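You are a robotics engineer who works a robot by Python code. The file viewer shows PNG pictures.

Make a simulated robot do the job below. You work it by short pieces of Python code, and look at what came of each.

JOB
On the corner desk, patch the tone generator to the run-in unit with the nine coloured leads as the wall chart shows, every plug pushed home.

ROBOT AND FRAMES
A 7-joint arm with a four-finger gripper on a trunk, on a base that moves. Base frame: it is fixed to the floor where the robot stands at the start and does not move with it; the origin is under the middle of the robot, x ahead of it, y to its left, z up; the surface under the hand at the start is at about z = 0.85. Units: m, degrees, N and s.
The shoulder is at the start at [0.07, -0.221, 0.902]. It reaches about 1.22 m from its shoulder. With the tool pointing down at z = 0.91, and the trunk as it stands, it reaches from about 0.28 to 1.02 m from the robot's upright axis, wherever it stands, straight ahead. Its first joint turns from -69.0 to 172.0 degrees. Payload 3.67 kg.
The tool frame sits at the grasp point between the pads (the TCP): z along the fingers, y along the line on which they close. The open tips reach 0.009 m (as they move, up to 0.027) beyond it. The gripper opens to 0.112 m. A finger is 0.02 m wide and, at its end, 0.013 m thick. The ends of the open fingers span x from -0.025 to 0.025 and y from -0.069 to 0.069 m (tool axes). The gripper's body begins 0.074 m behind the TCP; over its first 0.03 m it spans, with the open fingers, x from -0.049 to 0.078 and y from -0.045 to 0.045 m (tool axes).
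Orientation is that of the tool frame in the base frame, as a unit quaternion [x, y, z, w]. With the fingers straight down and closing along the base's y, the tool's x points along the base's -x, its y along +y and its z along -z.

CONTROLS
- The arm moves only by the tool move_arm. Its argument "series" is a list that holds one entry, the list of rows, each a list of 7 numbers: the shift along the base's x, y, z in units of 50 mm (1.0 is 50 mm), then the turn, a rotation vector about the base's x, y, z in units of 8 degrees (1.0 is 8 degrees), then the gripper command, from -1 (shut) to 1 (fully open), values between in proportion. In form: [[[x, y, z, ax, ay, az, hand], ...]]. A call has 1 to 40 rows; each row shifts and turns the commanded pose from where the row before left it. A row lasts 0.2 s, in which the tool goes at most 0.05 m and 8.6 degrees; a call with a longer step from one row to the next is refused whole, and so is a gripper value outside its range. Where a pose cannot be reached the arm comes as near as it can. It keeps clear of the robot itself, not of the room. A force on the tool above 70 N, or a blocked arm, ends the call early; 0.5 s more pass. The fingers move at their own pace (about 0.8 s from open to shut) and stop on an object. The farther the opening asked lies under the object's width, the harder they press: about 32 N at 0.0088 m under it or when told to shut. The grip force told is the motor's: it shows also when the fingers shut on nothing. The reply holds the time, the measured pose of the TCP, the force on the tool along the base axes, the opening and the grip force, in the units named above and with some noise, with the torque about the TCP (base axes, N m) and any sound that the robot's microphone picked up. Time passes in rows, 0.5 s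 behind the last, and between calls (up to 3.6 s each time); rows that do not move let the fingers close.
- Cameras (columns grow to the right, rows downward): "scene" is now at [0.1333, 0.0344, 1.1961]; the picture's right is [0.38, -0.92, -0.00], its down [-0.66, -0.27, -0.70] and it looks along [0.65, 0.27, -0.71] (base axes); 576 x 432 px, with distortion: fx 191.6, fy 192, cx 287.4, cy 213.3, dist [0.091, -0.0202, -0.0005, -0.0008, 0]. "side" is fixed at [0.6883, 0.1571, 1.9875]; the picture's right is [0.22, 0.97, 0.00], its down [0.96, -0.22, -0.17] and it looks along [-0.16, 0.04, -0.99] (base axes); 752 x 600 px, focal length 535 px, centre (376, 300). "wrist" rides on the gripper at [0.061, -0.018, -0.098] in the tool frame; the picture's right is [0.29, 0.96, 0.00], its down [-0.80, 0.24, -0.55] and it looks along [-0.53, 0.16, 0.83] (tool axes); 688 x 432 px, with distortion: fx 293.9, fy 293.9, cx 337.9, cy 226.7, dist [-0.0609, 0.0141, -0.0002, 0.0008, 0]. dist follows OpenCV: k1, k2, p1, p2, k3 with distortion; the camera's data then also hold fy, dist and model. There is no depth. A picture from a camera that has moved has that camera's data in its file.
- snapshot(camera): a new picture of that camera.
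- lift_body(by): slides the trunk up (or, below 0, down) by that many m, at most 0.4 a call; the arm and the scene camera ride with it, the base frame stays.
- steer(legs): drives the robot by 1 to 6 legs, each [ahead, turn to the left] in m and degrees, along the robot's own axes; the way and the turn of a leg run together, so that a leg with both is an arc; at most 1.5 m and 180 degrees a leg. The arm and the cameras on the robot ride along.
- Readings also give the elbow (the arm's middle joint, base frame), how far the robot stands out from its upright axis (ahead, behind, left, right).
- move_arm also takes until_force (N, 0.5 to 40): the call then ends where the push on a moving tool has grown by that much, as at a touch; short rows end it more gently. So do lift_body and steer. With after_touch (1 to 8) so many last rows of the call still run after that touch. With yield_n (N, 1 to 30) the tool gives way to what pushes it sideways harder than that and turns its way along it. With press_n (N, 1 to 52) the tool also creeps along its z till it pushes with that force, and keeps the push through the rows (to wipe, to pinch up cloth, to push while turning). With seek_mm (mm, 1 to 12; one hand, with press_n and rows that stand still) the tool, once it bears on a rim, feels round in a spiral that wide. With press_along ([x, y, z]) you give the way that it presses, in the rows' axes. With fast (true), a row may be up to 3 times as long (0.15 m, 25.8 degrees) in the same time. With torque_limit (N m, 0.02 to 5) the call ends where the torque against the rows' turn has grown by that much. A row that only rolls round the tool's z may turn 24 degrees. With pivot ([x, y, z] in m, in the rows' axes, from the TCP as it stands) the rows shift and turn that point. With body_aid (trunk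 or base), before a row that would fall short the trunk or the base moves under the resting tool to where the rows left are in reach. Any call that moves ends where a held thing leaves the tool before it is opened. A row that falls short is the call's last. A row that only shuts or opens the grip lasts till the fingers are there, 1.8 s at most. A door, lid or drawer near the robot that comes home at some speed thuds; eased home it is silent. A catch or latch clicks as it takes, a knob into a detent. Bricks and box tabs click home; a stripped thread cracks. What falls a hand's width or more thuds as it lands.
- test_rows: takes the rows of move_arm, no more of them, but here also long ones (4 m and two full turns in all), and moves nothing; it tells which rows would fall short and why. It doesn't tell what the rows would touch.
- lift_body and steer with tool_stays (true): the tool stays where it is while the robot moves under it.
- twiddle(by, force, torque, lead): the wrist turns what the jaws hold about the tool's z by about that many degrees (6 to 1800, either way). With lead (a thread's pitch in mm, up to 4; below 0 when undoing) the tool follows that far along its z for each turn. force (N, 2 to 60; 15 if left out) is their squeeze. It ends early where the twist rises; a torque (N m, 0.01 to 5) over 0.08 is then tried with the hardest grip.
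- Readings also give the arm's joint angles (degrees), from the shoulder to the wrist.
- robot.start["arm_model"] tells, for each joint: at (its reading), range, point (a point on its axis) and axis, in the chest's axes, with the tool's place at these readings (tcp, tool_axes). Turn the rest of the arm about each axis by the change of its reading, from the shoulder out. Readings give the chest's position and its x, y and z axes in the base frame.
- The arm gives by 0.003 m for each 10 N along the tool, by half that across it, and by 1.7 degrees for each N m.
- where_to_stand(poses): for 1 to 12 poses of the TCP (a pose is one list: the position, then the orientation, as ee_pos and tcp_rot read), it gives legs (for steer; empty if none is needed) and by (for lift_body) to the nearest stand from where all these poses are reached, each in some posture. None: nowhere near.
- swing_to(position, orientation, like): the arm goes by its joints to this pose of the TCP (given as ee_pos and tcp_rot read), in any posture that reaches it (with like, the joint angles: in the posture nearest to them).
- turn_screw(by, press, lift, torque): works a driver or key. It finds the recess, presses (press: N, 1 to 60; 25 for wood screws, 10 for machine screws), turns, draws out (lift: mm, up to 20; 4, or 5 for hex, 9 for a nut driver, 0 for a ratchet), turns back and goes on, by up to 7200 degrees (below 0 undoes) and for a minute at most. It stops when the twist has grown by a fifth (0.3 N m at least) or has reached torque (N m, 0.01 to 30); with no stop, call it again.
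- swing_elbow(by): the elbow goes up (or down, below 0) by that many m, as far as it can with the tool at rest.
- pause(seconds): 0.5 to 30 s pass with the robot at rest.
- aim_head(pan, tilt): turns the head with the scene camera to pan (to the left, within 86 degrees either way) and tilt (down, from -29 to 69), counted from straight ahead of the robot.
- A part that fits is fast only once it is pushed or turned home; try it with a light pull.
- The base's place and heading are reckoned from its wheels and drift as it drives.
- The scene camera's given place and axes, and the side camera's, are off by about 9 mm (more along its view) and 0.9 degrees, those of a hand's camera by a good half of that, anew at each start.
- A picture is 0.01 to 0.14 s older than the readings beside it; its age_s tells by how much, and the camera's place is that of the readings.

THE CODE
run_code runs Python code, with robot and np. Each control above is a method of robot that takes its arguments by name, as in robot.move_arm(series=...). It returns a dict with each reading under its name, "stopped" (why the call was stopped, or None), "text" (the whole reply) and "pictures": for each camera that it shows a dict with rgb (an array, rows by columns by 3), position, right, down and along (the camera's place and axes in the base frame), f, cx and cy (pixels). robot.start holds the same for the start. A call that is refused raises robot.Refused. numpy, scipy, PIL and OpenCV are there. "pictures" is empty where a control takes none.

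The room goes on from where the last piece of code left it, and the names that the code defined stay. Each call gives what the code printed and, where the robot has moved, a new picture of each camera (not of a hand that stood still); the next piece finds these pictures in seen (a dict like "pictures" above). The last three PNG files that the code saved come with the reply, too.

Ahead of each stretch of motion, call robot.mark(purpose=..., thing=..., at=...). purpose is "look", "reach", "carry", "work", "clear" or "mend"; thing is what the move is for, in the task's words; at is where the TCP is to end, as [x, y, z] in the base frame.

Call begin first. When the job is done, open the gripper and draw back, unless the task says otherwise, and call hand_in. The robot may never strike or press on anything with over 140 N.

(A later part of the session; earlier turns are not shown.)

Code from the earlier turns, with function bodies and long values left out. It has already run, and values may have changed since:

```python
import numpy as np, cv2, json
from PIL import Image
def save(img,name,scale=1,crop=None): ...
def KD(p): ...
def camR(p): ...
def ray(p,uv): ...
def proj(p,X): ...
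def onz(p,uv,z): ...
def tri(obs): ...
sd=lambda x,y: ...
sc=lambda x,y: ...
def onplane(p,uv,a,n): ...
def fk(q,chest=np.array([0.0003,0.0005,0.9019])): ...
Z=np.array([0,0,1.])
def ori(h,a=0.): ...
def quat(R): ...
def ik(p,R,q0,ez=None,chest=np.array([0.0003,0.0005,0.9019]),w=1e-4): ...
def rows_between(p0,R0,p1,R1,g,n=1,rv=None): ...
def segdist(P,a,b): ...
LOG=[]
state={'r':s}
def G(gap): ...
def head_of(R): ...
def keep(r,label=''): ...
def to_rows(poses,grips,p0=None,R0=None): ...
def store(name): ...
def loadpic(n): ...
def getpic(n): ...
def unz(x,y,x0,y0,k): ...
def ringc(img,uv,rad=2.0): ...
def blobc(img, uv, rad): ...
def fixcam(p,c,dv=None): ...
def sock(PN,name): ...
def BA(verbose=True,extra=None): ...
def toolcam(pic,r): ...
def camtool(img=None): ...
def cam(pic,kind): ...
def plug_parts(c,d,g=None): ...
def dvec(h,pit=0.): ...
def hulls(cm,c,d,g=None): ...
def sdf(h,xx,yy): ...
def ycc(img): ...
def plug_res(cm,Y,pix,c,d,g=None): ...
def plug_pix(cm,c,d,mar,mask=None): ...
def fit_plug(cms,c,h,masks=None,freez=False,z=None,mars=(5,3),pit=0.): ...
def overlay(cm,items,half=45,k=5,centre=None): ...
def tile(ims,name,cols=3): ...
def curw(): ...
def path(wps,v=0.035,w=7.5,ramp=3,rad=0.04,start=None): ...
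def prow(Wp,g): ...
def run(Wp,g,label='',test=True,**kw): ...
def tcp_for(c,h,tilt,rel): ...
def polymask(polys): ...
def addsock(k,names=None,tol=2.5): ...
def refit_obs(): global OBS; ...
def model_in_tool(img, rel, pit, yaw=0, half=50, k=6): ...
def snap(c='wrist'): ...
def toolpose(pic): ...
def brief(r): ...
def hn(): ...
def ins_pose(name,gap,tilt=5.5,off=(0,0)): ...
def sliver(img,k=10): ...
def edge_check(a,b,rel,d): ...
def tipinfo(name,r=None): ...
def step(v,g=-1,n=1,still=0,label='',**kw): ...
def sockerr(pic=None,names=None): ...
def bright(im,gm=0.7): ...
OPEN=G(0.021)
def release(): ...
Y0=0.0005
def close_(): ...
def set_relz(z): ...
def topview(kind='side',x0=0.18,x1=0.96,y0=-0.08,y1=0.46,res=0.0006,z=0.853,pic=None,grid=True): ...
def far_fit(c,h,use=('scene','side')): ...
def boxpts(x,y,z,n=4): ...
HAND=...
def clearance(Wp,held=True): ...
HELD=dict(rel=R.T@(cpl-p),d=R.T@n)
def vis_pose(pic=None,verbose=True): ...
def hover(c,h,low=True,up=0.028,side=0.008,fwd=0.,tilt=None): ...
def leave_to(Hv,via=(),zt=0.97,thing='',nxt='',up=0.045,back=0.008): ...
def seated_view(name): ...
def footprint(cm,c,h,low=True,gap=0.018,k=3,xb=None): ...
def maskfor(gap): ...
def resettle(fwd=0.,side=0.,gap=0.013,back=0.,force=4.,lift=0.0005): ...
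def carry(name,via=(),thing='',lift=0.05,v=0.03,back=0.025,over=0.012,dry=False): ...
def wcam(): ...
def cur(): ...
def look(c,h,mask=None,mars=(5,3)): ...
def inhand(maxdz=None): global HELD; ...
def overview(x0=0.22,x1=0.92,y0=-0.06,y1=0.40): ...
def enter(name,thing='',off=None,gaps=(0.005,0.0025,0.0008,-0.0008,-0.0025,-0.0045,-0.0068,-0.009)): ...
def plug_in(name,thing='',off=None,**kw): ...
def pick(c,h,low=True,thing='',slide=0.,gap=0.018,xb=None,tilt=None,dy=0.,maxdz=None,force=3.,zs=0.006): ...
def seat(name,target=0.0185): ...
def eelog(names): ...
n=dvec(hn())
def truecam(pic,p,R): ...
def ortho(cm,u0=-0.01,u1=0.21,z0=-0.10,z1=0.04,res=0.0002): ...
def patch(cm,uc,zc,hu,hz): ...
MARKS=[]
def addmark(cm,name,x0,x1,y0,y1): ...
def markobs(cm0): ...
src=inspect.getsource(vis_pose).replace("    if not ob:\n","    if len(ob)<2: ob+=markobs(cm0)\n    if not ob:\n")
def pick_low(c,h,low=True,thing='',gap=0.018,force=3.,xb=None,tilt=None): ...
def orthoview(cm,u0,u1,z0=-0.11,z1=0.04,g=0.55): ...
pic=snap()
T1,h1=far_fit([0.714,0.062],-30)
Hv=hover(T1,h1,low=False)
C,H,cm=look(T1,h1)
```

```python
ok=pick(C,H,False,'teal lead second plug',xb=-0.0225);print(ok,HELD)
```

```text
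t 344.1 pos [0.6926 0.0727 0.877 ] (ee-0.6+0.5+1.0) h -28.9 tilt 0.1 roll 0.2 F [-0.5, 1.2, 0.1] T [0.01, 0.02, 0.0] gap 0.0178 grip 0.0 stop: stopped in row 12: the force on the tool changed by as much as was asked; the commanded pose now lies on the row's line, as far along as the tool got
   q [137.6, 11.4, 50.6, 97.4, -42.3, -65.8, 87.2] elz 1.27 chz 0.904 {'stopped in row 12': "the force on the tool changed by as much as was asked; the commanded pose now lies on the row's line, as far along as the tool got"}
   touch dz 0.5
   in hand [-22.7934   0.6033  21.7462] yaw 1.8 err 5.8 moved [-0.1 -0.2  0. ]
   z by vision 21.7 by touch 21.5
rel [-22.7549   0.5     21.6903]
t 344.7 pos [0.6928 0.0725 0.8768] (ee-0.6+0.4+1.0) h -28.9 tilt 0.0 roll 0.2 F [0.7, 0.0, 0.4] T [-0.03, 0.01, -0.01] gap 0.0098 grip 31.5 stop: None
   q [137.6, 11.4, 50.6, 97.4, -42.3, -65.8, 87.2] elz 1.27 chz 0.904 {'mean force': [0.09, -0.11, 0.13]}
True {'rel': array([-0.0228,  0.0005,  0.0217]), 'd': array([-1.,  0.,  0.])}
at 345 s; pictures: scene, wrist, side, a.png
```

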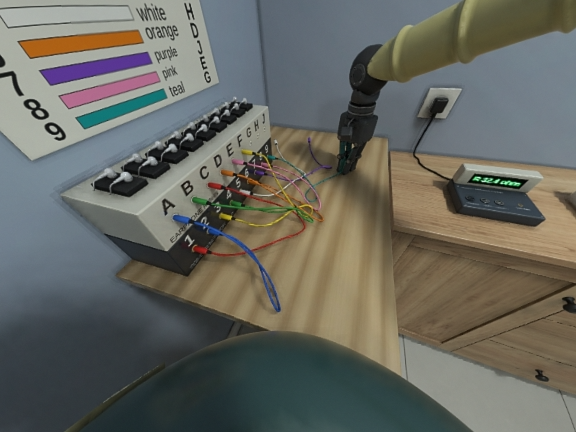

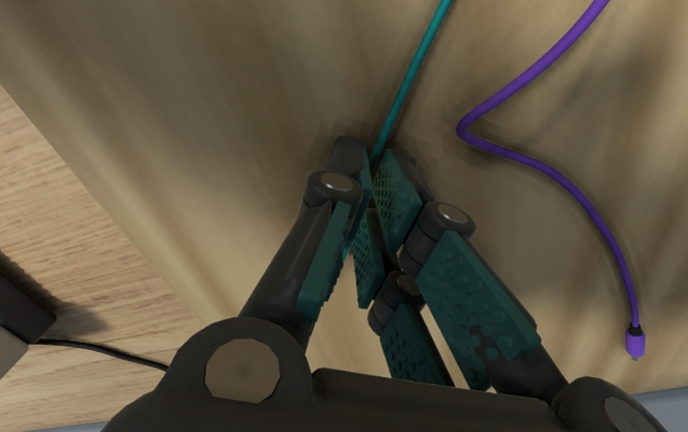

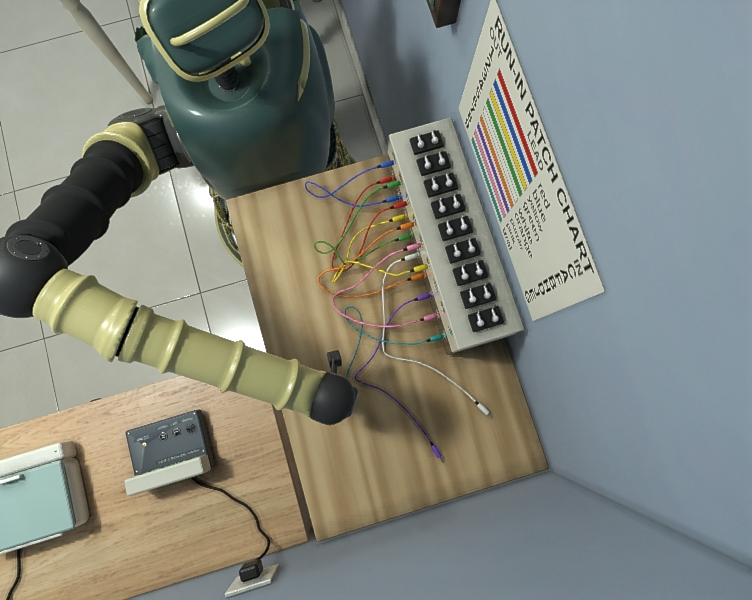

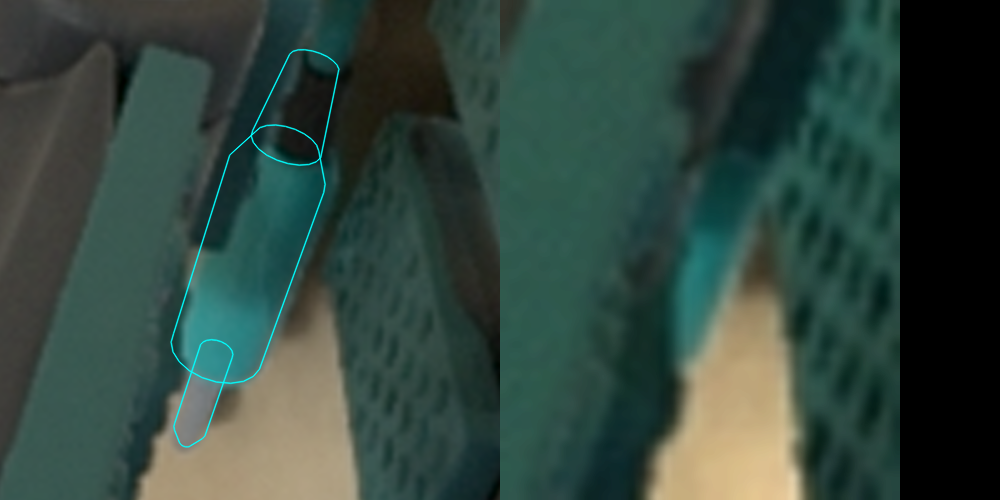

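```python
r=carry('G',[[0.68,0.02,0.97,5,0],[0.59,0.05,1.04,60,0],[0.545,0.17,1.035,92,0]],thing='teal lead second plug to socket G',lift=0.04,over=0.006)
overview(0.3,0.92,-0.05,0.42)
```

```text
clear [ 24  39  61  78  90 101 112 122 132 141 151 160 169 175 180 156 126  96  68  41  19   5   0] tilt 0.0
t 349.7 pos [0.536  0.2468 0.9971] (ee+0.1+0.2-0.3) h 94.1 tilt 0.1 roll -0.4 F [0.1, -0.2, -0.1] T [0.05, 0.04, -0.01] gap 0.0098 grip 31.8 stop: None
   q [130.9, 4.9, 82.8, 94.8, -49.8, -84.5, -8.8] elz 1.24 chz 0.902 {}
   vis: cam->true [ 0.4 -0.1 -0.5] ee->true [ 0.1 -0.6  0. ] [('J', [-0.0, -0.0])]
   tip depth -7.7 u 0.7 z -0.5 | Fn -0.2 Fu 0.1 Fz -0.1 Tu 0.05 Tz -0.01
at 350 s; pictures: scene, wrist, side, a.png, b.png, c.png
```

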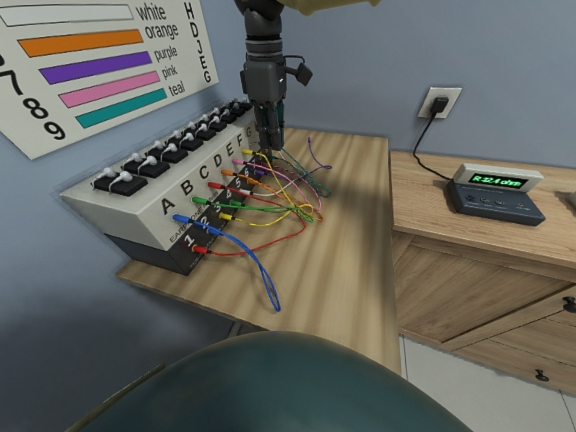

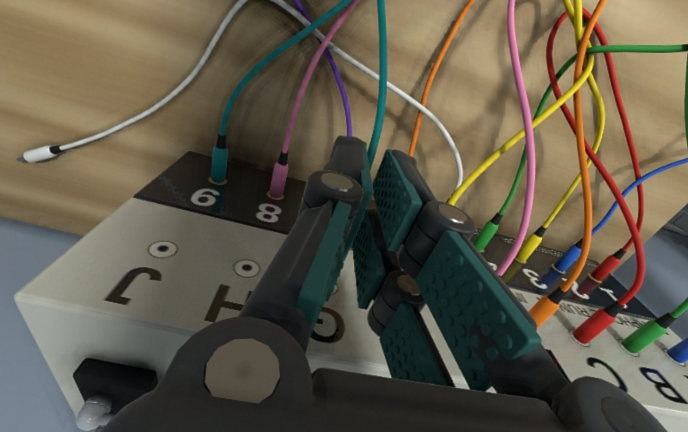

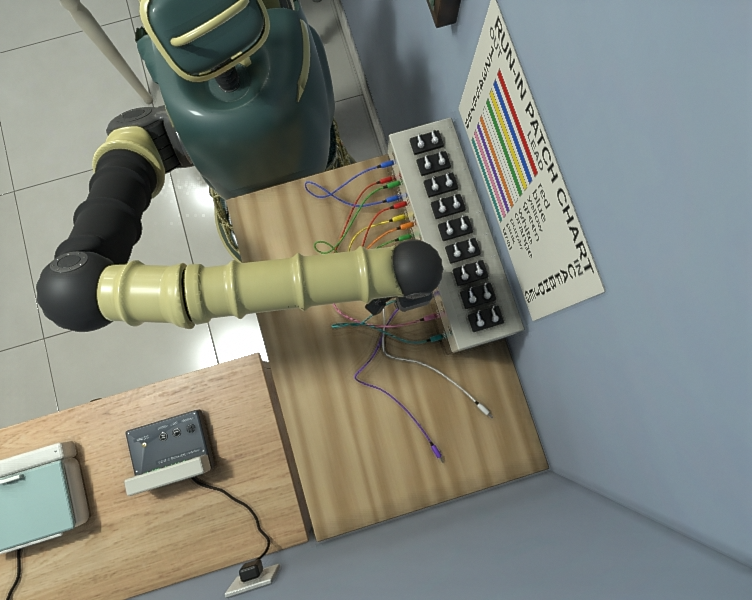

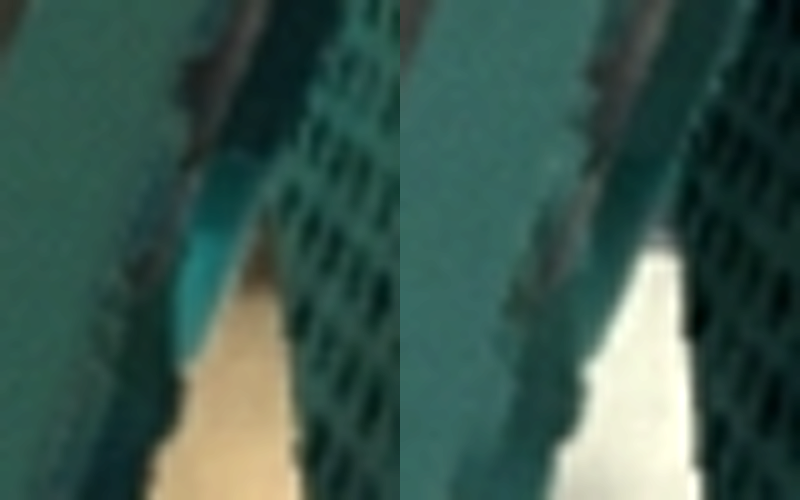

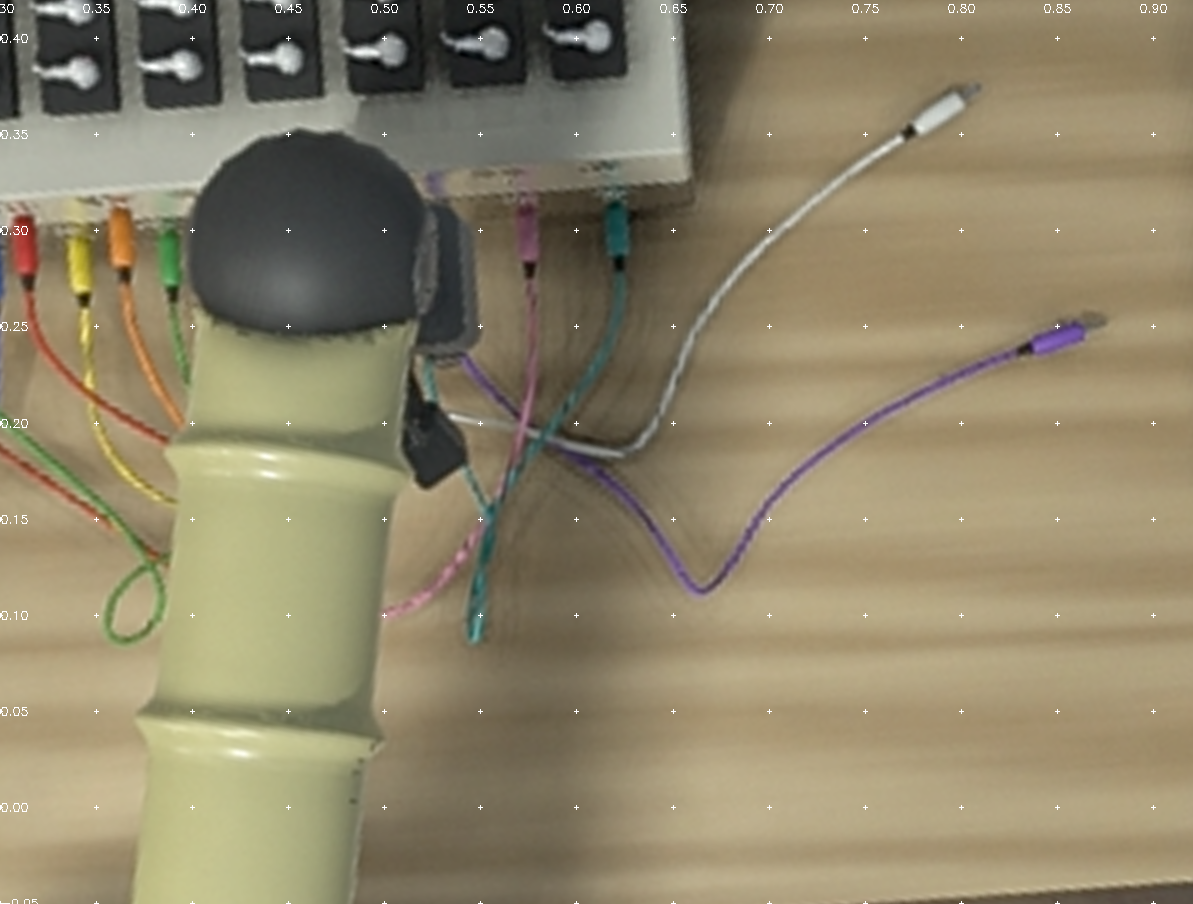

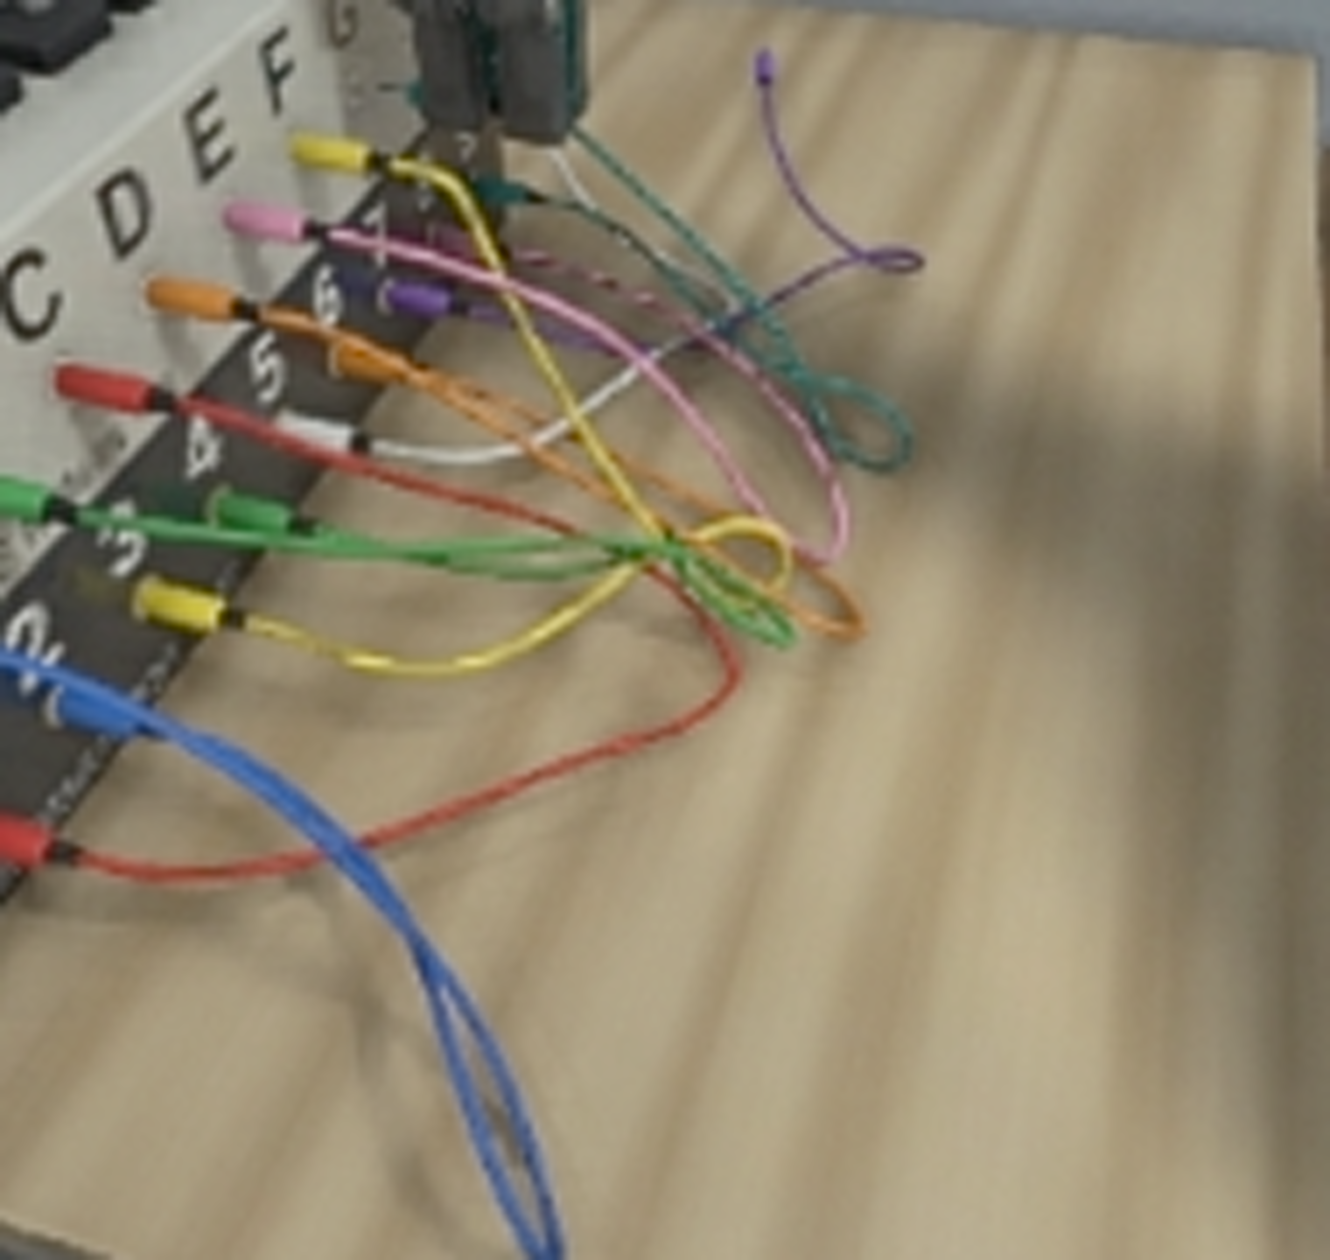

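```python
pic=snap();cG=truecam(pic,*vis_pose(pic))
ok=plug_in('G','teal lead second plug into socket G',off=(-0.0003,-0.001))
Wc,wh=far_fit([0.788,0.36],38)
c0=curw();Hv=hover(Wc,wh,low=False);a=c0+np.r_[-n*0.008+Z*0.04,0,0];b=Hv.copy();b[2]=0.99;g=Hv.copy();g[2]=0.876
Wp=path([a,[0.66,0.22,1.05,70,0],[0.755,0.29,1.04,45,0],b,Hv,g],v=0.04,rad=0.05);print(Hv,len(Wp),clearance(Wp,False))
print(robot.test_rows(series=[prow(Wp,OPEN)[:40]])['text'])
for lab,rr in LOG:
    if 155<rr['t']<169: print(lab,rr['t'],rr['ee_pos'],rr['elbow'],rr['joint angles'])
```

```text
vis: cam->true [ 0.4 -0.1 -0.5] ee->true [ 0.1 -0.6  0. ] [('J', [-0.0, -0.0])]
t 351.7 pos [0.5342 0.2618 0.9964] (ee+0.1+1.7+0.0) h 94.2 tilt -0.3 roll 0.2 F [-0.1, -3.2, -1.3] T [-0.09, -0.03, -0.02] gap 0.0098 grip 31.4 stop: None
   q [131.0, 2.9, 82.6, 92.9, -49.0, -84.8, -8.9] elz 1.24 chz 0.902 {}
   tip depth 7.6 u -0.5 z -1.3 | Fn -3.2 Fu -0.3 Fz -1.3 Tu -0.09 Tz -0.02
   tip depth 7.6 u -0.5 z -1.3 | Fn -3.2 Fu -0.3 Fz -1.3 Tu -0.09 Tz -0.02
t 353.1 pos [0.5339 0.2686 0.9965] (ee+0.4+1.2+0.0) h 94.2 tilt -0.3 roll 0.5 F [-0.3, -13.3, 0.7] T [-0.21, 0.02, 0.08] gap 0.0098 grip 31.4 stop: None
   q [130.3, 2.1, 83.2, 92.0, -49.4, -85.3, -8.7] elz 1.24 chz 0.903 {'mean force': [-0.41, -12.63, 0.06], 'heard': 'snap'}
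   tip depth 14.5 u -0.4 z -1.2 | Fn -12.6 Fu -1.3 Fz 0.1 Tu -0.21 Tz 0.08
t 354.2 pos [0.5337 0.2682 0.9961] (ee+0.5+1.4+0.0) h 94.2 tilt 0.3 roll 0.3 F [1.3, 5.2, -1.6] T [0.02, -0.04, -0.12] gap 0.0098 grip 31.4 stop: None
   q [130.4, 2.6, 83.2, 92.5, -49.4, -84.7, -8.5] elz 1.24 chz 0.903 {'mean force': [1.62, 3.82, -1.74]}
   tip depth 14.3 u -0.5 z -1.1 | Fn 3.7 Fu 1.9 Fz -1.7 Tu 0.02 Tz -0.12
HOME
far fit [0.7865 0.3595 0.8553] h 31.9 err 4.4
[ 0.7721  0.3411  0.9045 31.9372  0.    ] 15 [10 15 26 38 48 44 42 54 58 51 35 32 32 26 19]
every row is in reach
open 155.6 [0.488, 0.2536, 0.9125] [0.3848, -0.1967, 1.3205] [144.5, 0.6, 65.7, 105.6, -34.9, -59.6, -15.6]
hover 159.1 [0.8046, 0.3433, 0.9063] [0.4952, -0.0372, 1.1454] [122.0, -17.5, 56.5, 47.3, -36.7, -82.0, -34.7]
touch 162.1 [0.793, 0.3456, 0.8772] [0.4968, -0.0419, 1.1464] [122.1, -16.9, 56.2, 51.7, -37.2, -78.6, -30.3]
close 162.6 [0.7932, 0.3456, 0.877] [0.4968, -0.0419, 1.1464] [122.1, -16.9, 56.2, 51.7, -37.2, -78.6, -30.3]
pre5 168.6 [0.4465, 0.2325, 0.911] [0.3565, -0.212, 1.34] [148.4, 2.5, 66.1, 112.1, -33.2, -56.2, -14.0]
at 354 s; pictures: scene, wrist, side, a.png
```

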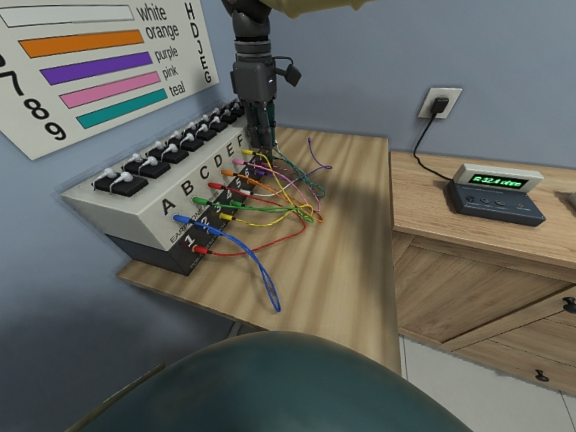

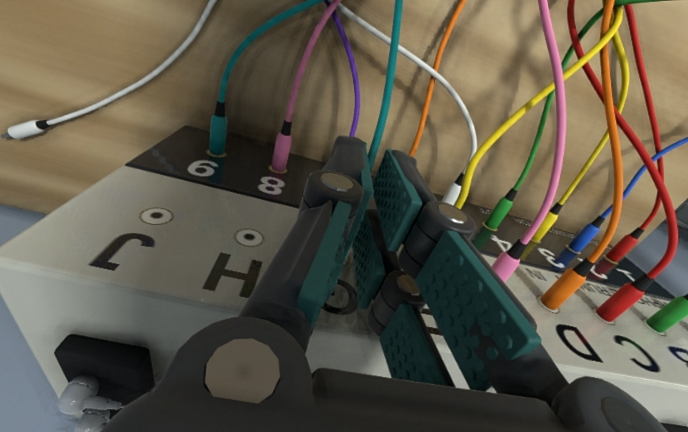

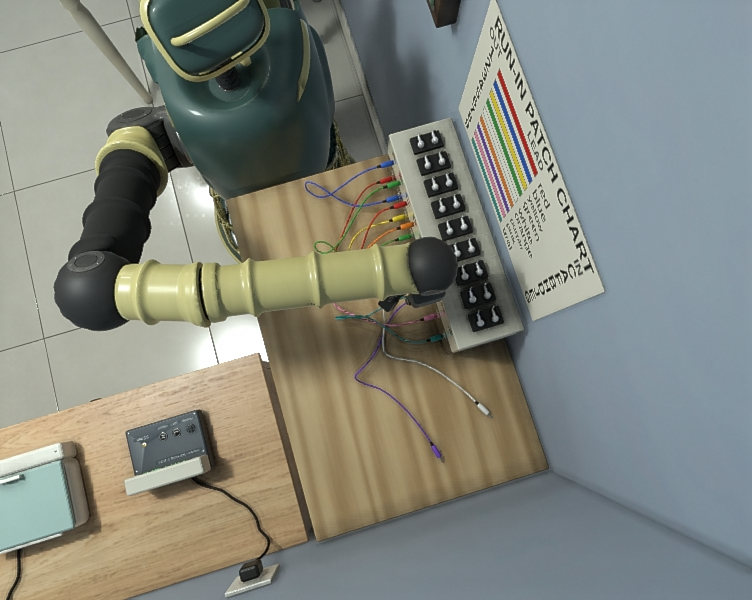

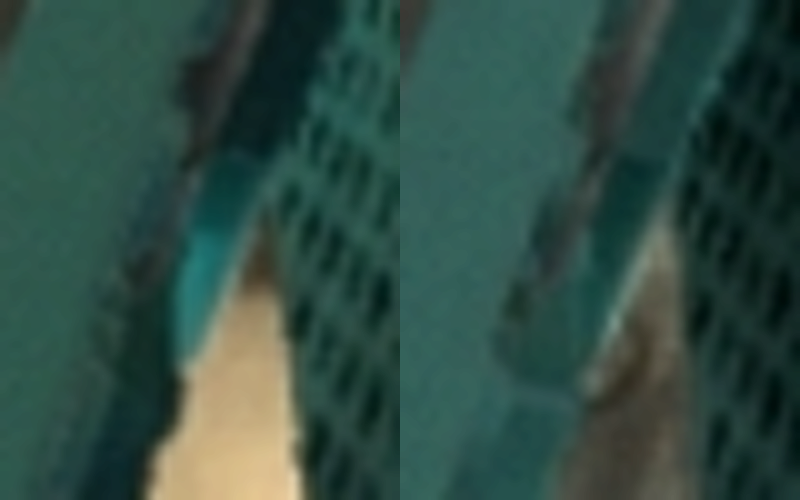

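```python
print(HAND.min(0),HAND.max(0),len(HAND))
Hv=hover(Wc,wh,low=False)
r=leave_to(Hv,via=[[0.65,0.205,1.05,72,0],[0.765,0.28,1.04,45,0]],zt=0.985,thing='teal lead second plug',nxt='white lead second plug',up=0.04)
C,H,cm=look(Wc,wh)
tile([footprint(cm,C,H,False,k=3),seated_view('G')],'a.png');print(state['r']['elbow'])
g=tcp_for(C,H,0,[-0.0225,Y0,0.025]);g[2]=0.8765;print(clearance([np.r_[g+Z*dz_,H,0] for dz_ in(0.02,0)],False))
```

```text
[-0.05 -0.05 -0.28] [0.095 0.05  0.027] 320
clear [10 15 28 44 59 60 50 60 67 71 47 34 32 32 32]
t 355.2 pos [0.5341 0.2684 0.9957] (ee+0.0+1.3+1.0) h 94.2 tilt 0.2 roll 0.4 F [-1.2, -0.2, -0.3] T [-0.03, 0.02, 0.01] gap 0.0207 grip 0.0 stop: None
   q [130.3, 2.5, 83.2, 92.4, -49.4, -84.7, -8.7] elz 1.24 chz 0.903 {'mean force': [-0.28, 0.53, 0.0]}
t 358.8 pos [0.7715 0.3391 0.906 ] (ee-0.3+0.3+0.4) h 32.1 tilt 0.1 roll -0.1 F [-0.4, 0.3, -0.2] T [-0.03, 0.03, -0.04] gap 0.0207 grip 0.1 stop: None
   q [121.1, -14.5, 65.1, 53.4, -46.6, -85.0, 27.1] elz 1.14 chz 0.901 {}
plug [0.7852 0.3619 0.8553] h 32.7 err 2.6 moved [-1.3  2.4  0. ] in tool [-0.0237  0.0122  0.0507]
[0.5012, -0.0574, 1.1423]
[23 19]
at 359 s; pictures: scene, wrist, side, a.png
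```

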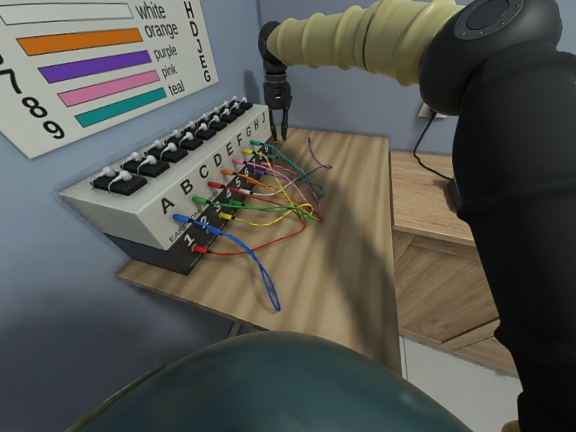

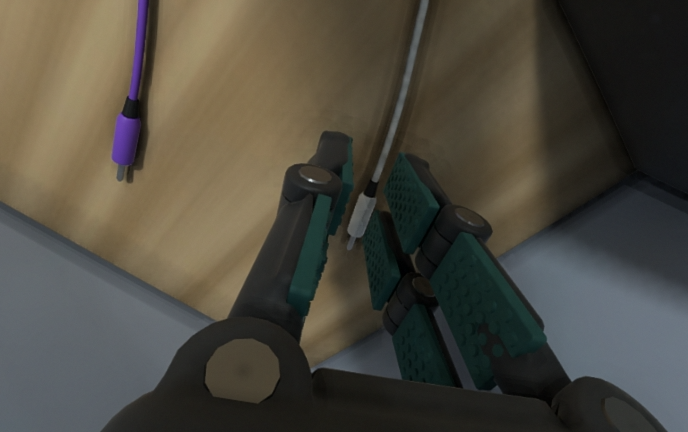

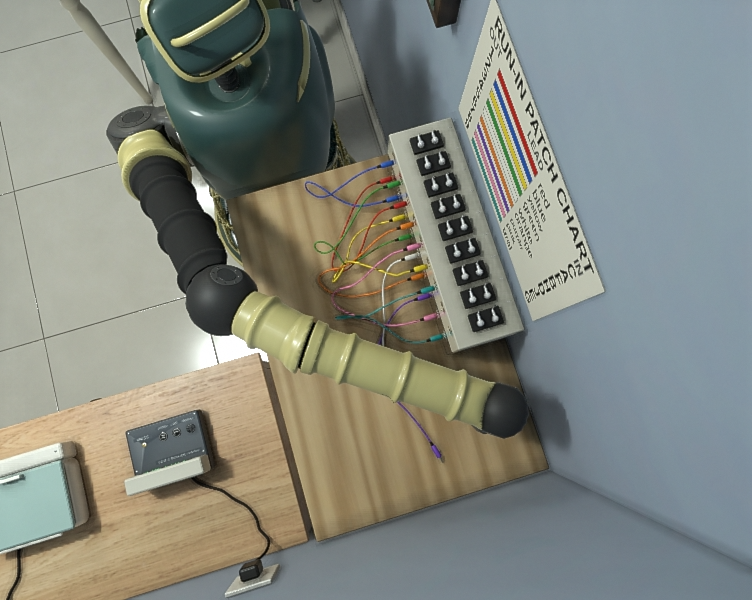

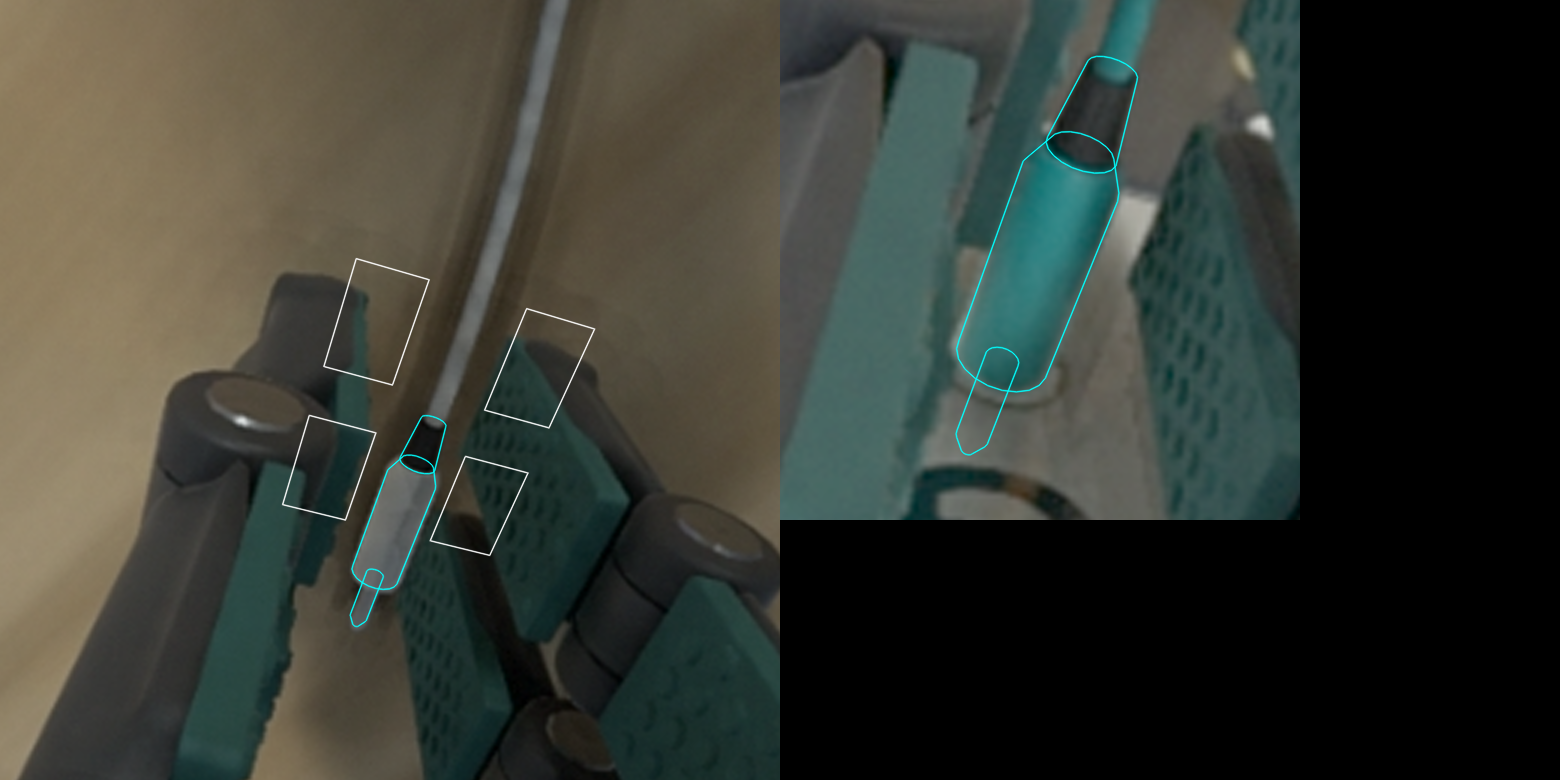

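```python
ok=pick(C,H,False,'white lead second plug',xb=-0.0225);print(ok,HELD)
if ok: carry('H',[[0.76,0.25,1.0,45,0],[0.68,0.15,1.045,75,0],[0.595,0.17,1.04,93,0]],thing='white lead second plug to socket H',lift=0.04,over=0.006,dry=True)
```

```text
t 361.8 pos [0.768  0.3502 0.8768] (ee-0.1+0.6-0.1) h 32.6 tilt 0.1 roll -0.1 F [-0.3, 0.2, 0.6] T [0.02, 0.01, -0.01] gap 0.0176 grip 0.0 stop: stopped in row 13: the force on the tool changed by as much as was asked; the commanded pose now lies on the row's line, as far along as the tool got
   q [120.0, -15.5, 64.0, 54.3, -46.6, -82.8, 27.4] elz 1.14 chz 0.901 {'stopped in row 13': "the force on the tool changed by as much as was asked; the commanded pose now lies on the row's line, as far along as the tool got"}
   touch dz 0.3
   in hand [-21.7842   0.0117  21.588 ] yaw 1.2 err 2.3 moved [1.1 0.  0. ]
   z by vision 21.6 by touch 21.5
rel [-21.8126   0.5     21.6297]
t 362.4 pos [0.7672 0.3499 0.8766] (ee-0.5+0.1-0.1) h 32.6 tilt 0.1 roll -0.1 F [0.2, 0.2, 0.4] T [0.0, -0.01, 0.01] gap 0.0092 grip 32.3 stop: None
   q [120.0, -15.4, 64.0, 54.6, -46.6, -82.7, 27.5] elz 1.13 chz 0.901 {'mean force': [-0.04, -0.11, 0.33]}
True {'rel': array([-0.0218,  0.0005,  0.0216]), 'd': array([-1.,  0.,  0.])}
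clear [ 23  24  32  50  51  54  69  82  86  98 104 101  95  83  63  39  18   4  -1] tilt 0.0
not run
at 362 s; pictures: scene, wrist, side, a.png
```

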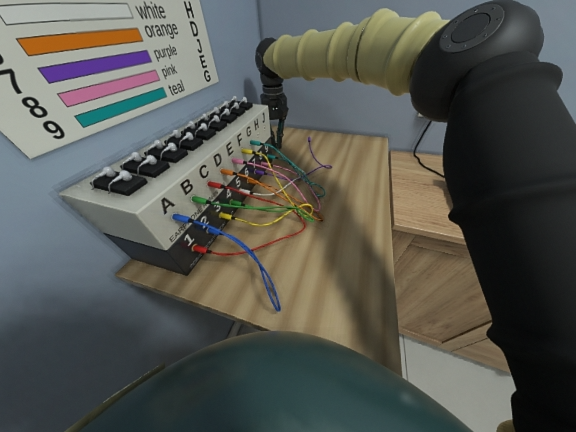

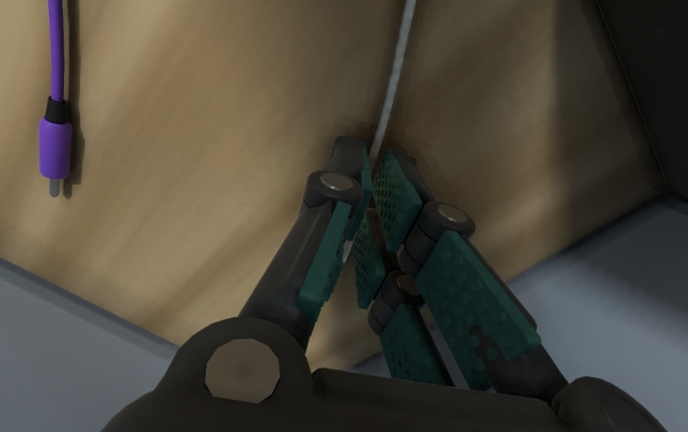

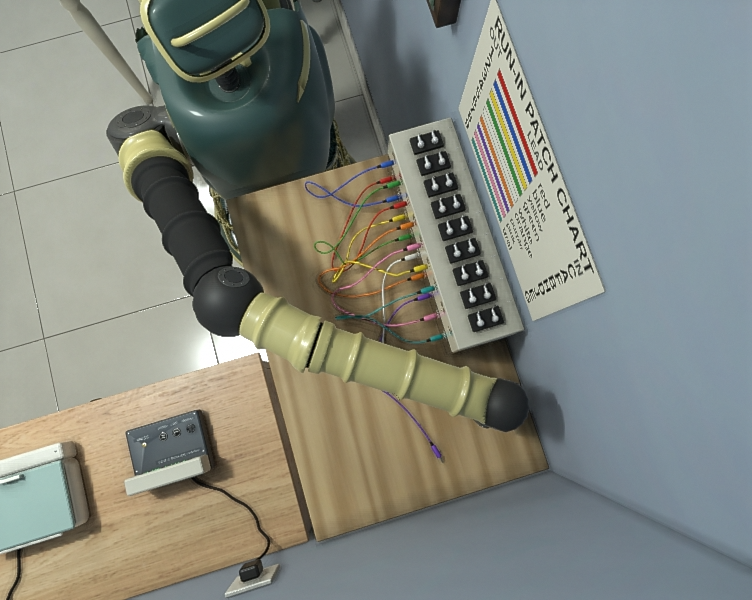

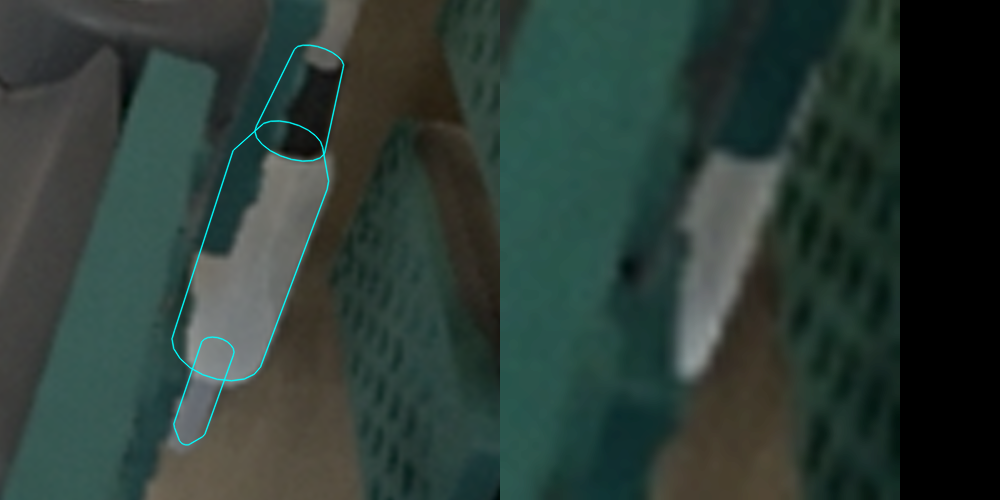

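```python
r=carry('H',[[0.76,0.24,0.99,45,0],[0.67,0.12,1.035,75,0],[0.59,0.16,1.04,93,0]],thing='white lead second plug to socket H',lift=0.04,over=0.006)
overview(0.3,0.92,-0.05,0.42)
```

```text
clear [ 23  24  33  53  51  56  73  84  88 102 120 127 124 110  90  66  40  18   4  -1] tilt 0.0
t 366.9 pos [0.5812 0.2507 0.9969] (ee+0.7+1.0+0.7) h 94.1 tilt -0.1 roll 0.2 F [0.2, -0.2, 0.3] T [-0.01, 0.02, 0.0] gap 0.0092 grip 31.7 stop: None
   q [130.2, 3.5, 80.4, 88.9, -49.5, -85.8, -13.8] elz 1.23 chz 0.900 {}
   vis: cam->true [-1.3  0.7  0.6] ee->true [-2.7 -1.2 -0.8] [('C', [-0.2, -0.1]), ('D', [0.1, -0.0]), ('4', [0.3, 0.3])]
   tip depth -7.8 u -1.3 z -0.7 | Fn -0.2 Fu 0.2 Fz 0.3 Tu -0.01 Tz 0.00
at 367 s; pictures: scene, wrist, side, a.png, b.png, c.png
```

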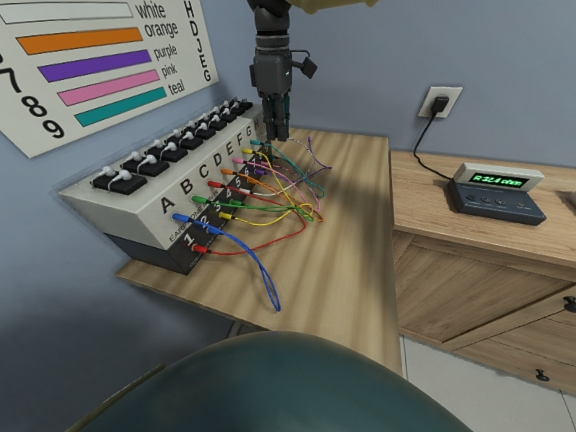

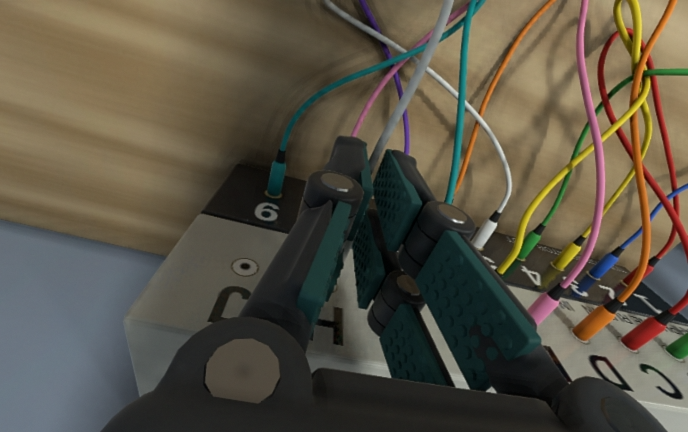

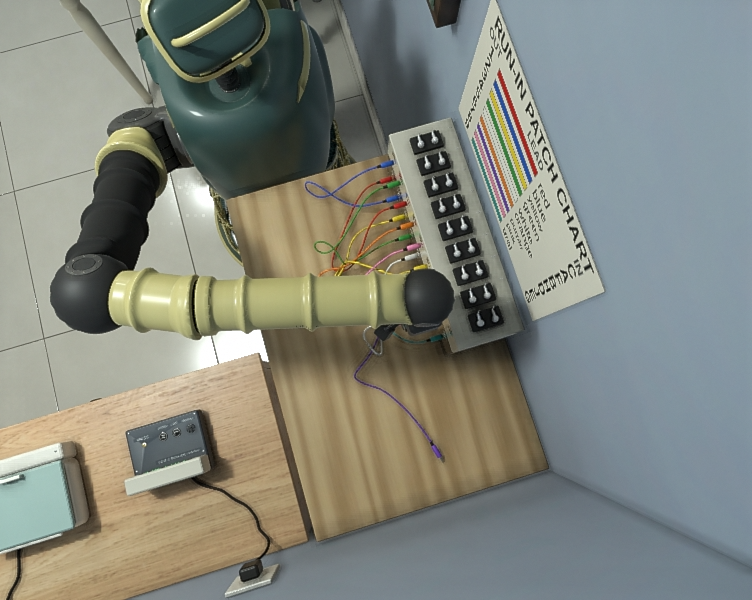

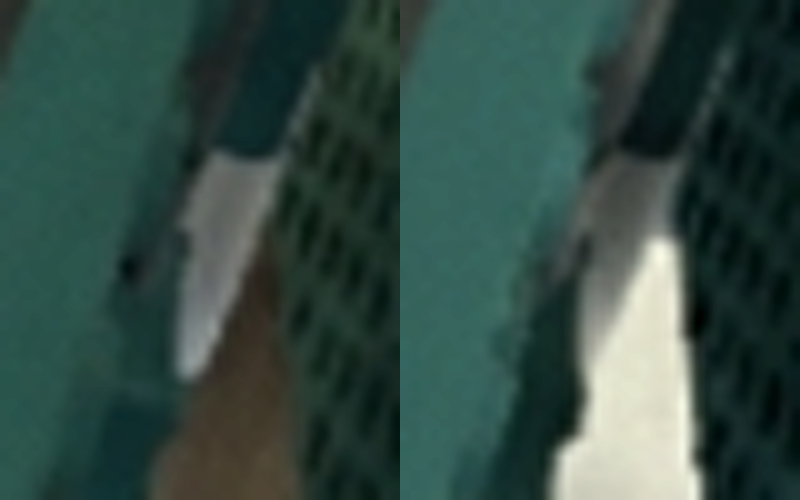

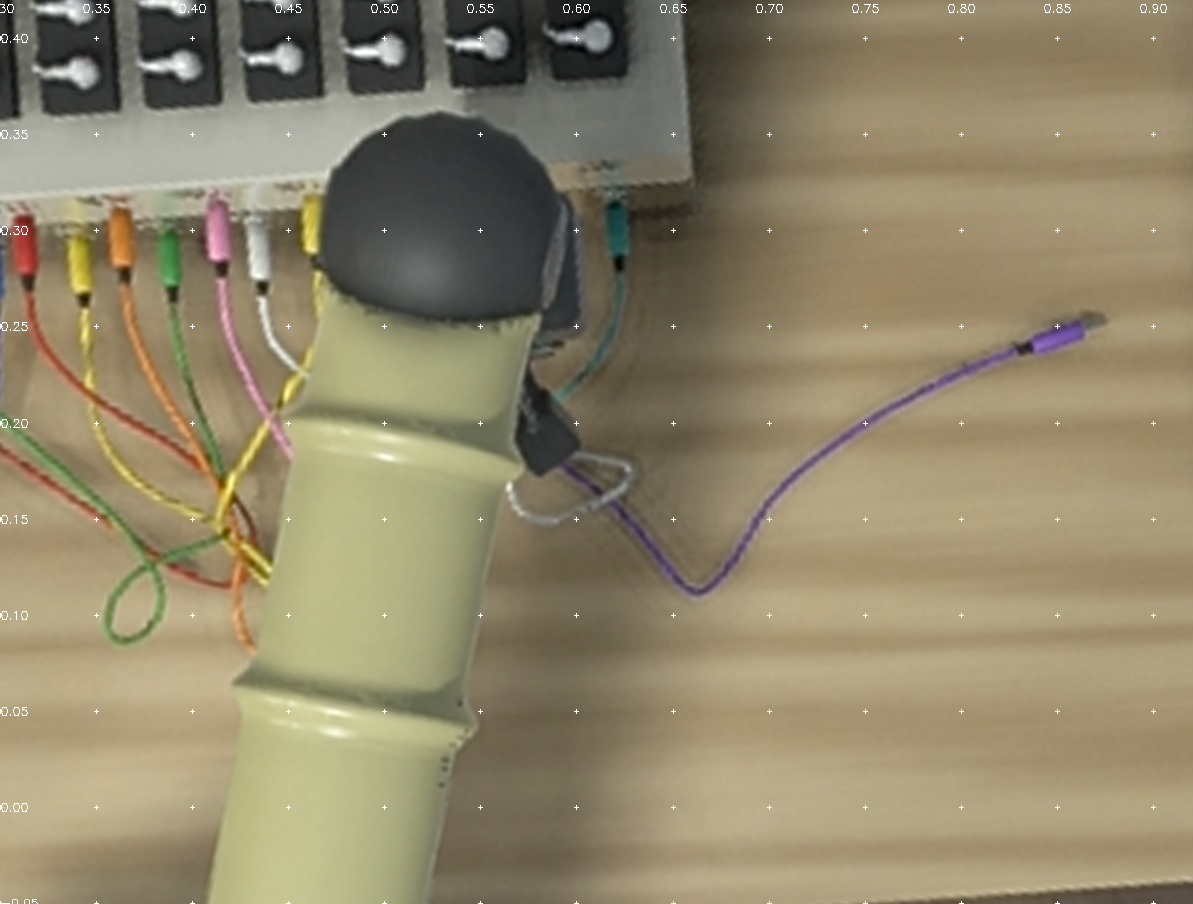

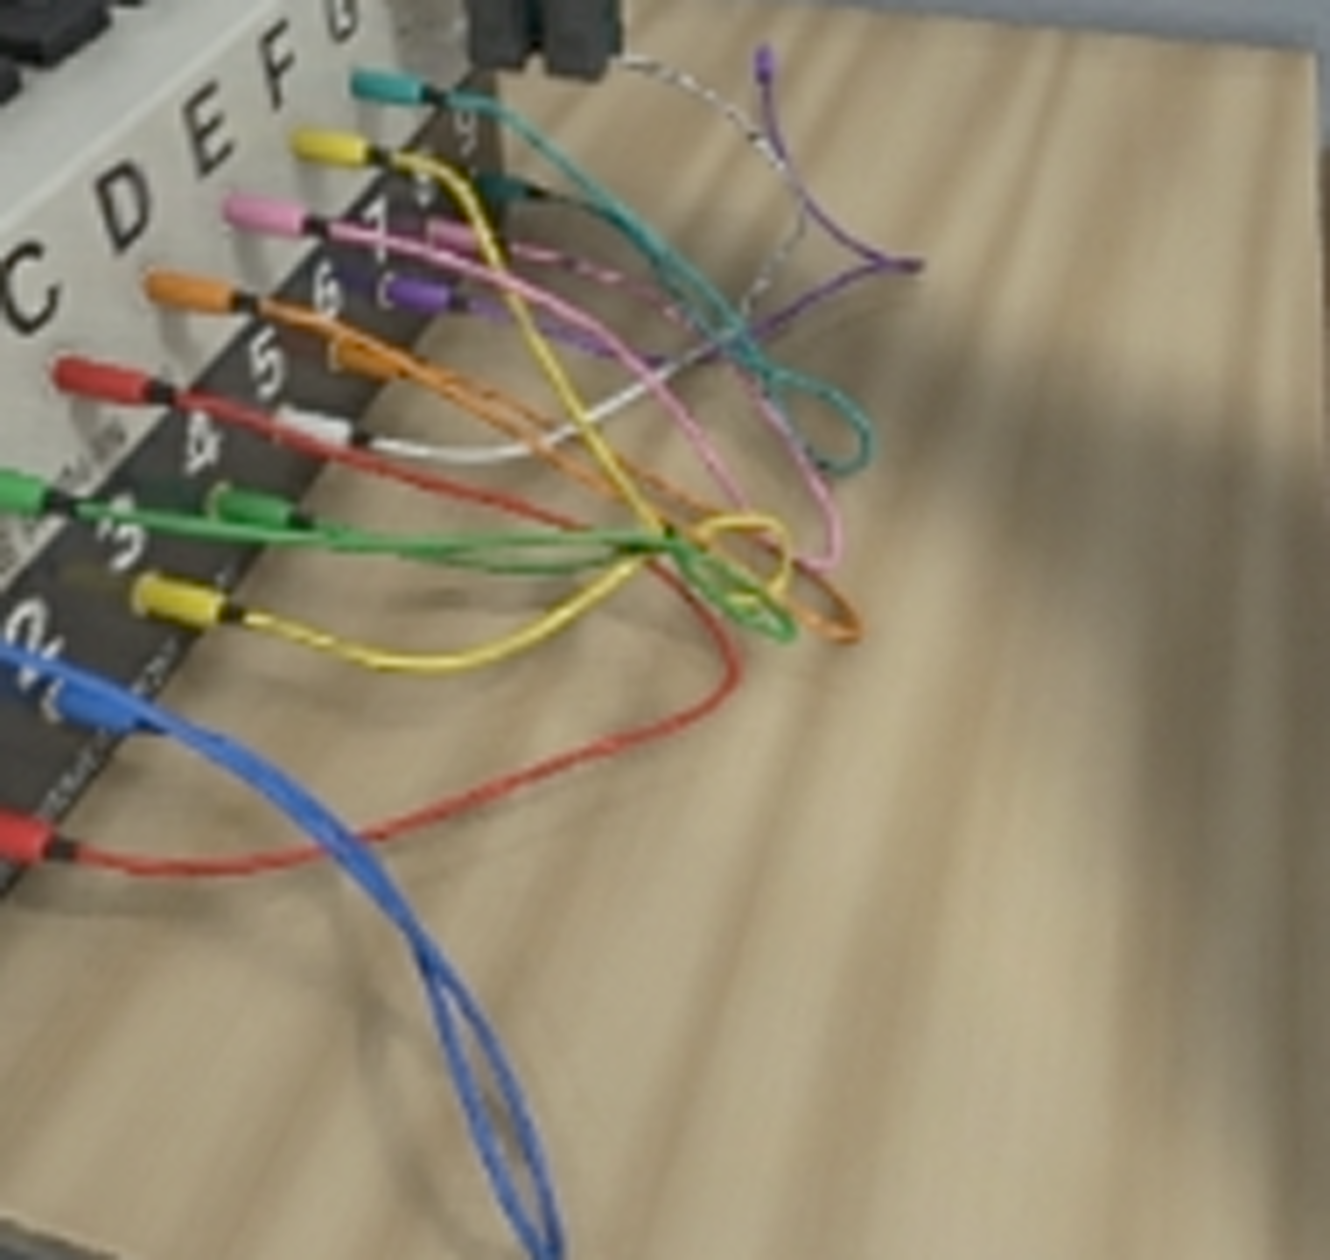

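```python
MARKS.clear()
def addmark2(cm,name,uc,zc,hu,hz): MARKS.append((name,uc,zc,hu,hz,patch(cm,uc,zc,hu,hz)))
addmark2(cG,'9',0.36,-0.0575,0.011,0.0145)
addmark2(cG,'Jring',0.36,0.0,0.009,0.009)
pic=snap();state['vkey']=None
exec(src.replace("if FM[y-3:y+4,x-3:x+4].any(): continue","if nme!='J' and FM[y-3:y+4,x-3:x+4].any(): continue"))
p_,R_=vis_pose(pic);cH=truecam(pic,p_,R_);tipinfo('H');eelog(('E','G','H'))
Image.fromarray(np.vstack([orthoview(cH,0.2,0.42,z0=-0.1,g=0.8),orthoview(cG,0.2,0.42,z0=-0.1,g=0.8)])).save('b.png')
```

```text
vis: cam->true [-0.5  1.1  0.6] ee->true [-1.9 -0.8 -0.7] [('J', [0.1, -0.0]), ('9', [-0.1, 0.1]), ('Jring', [0.1, 0.0])]
   tip depth -7.5 u -0.5 z -0.6 | Fn -0.2 Fu 0.2 Fz 0.3 Tu -0.01 Tz 0.00
E preE ee n -58.5 u -0.1 z 21.7 Fn -0.1 Fu -0.2 Fz 0.3 [ 0.01 -0.03  0.03] None
E enter ee n -43.0 u -0.4 z 20.4 Fn -2.3 Fu -0.5 Fz 0.7 [-0.03 -0.01  0.07] None
E push ee n -36.3 u 0.2 z 21.0 Fn -14.6 Fu -3.4 Fz -0.1 [-0.3   0.07  0.1 ] snap
E pull ee n -37.0 u 0.4 z 20.0 Fn 3.7 Fu -1.2 Fz -0.5 [0.18 0.03 0.1 ] None
G preG ee n -56.7 u 0.9 z 21.0 Fn -0.2 Fu 0.1 Fz -0.1 [ 0.05  0.04 -0.01] None
G enter ee n -40.1 u 0.3 z 20.6 Fn -3.2 Fu -0.3 Fz -1.3 [-0.09 -0.03 -0.02] None
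G push ee n -33.8 u 0.8 z 20.7 Fn -12.6 Fu -1.3 Fz 0.1 [-0.21  0.02  0.08] snap
G pull ee n -34.0 u 0.7 z 20.3 Fn 3.7 Fu 1.9 Fz -1.7 [ 0.02 -0.04 -0.12] None
H preH ee n -55.3 u 2.0 z 21.8 Fn -0.2 Fu 0.2 Fz 0.3 [-0.01  0.02  0.  ] None
at 367 s; pictures: b.png
```

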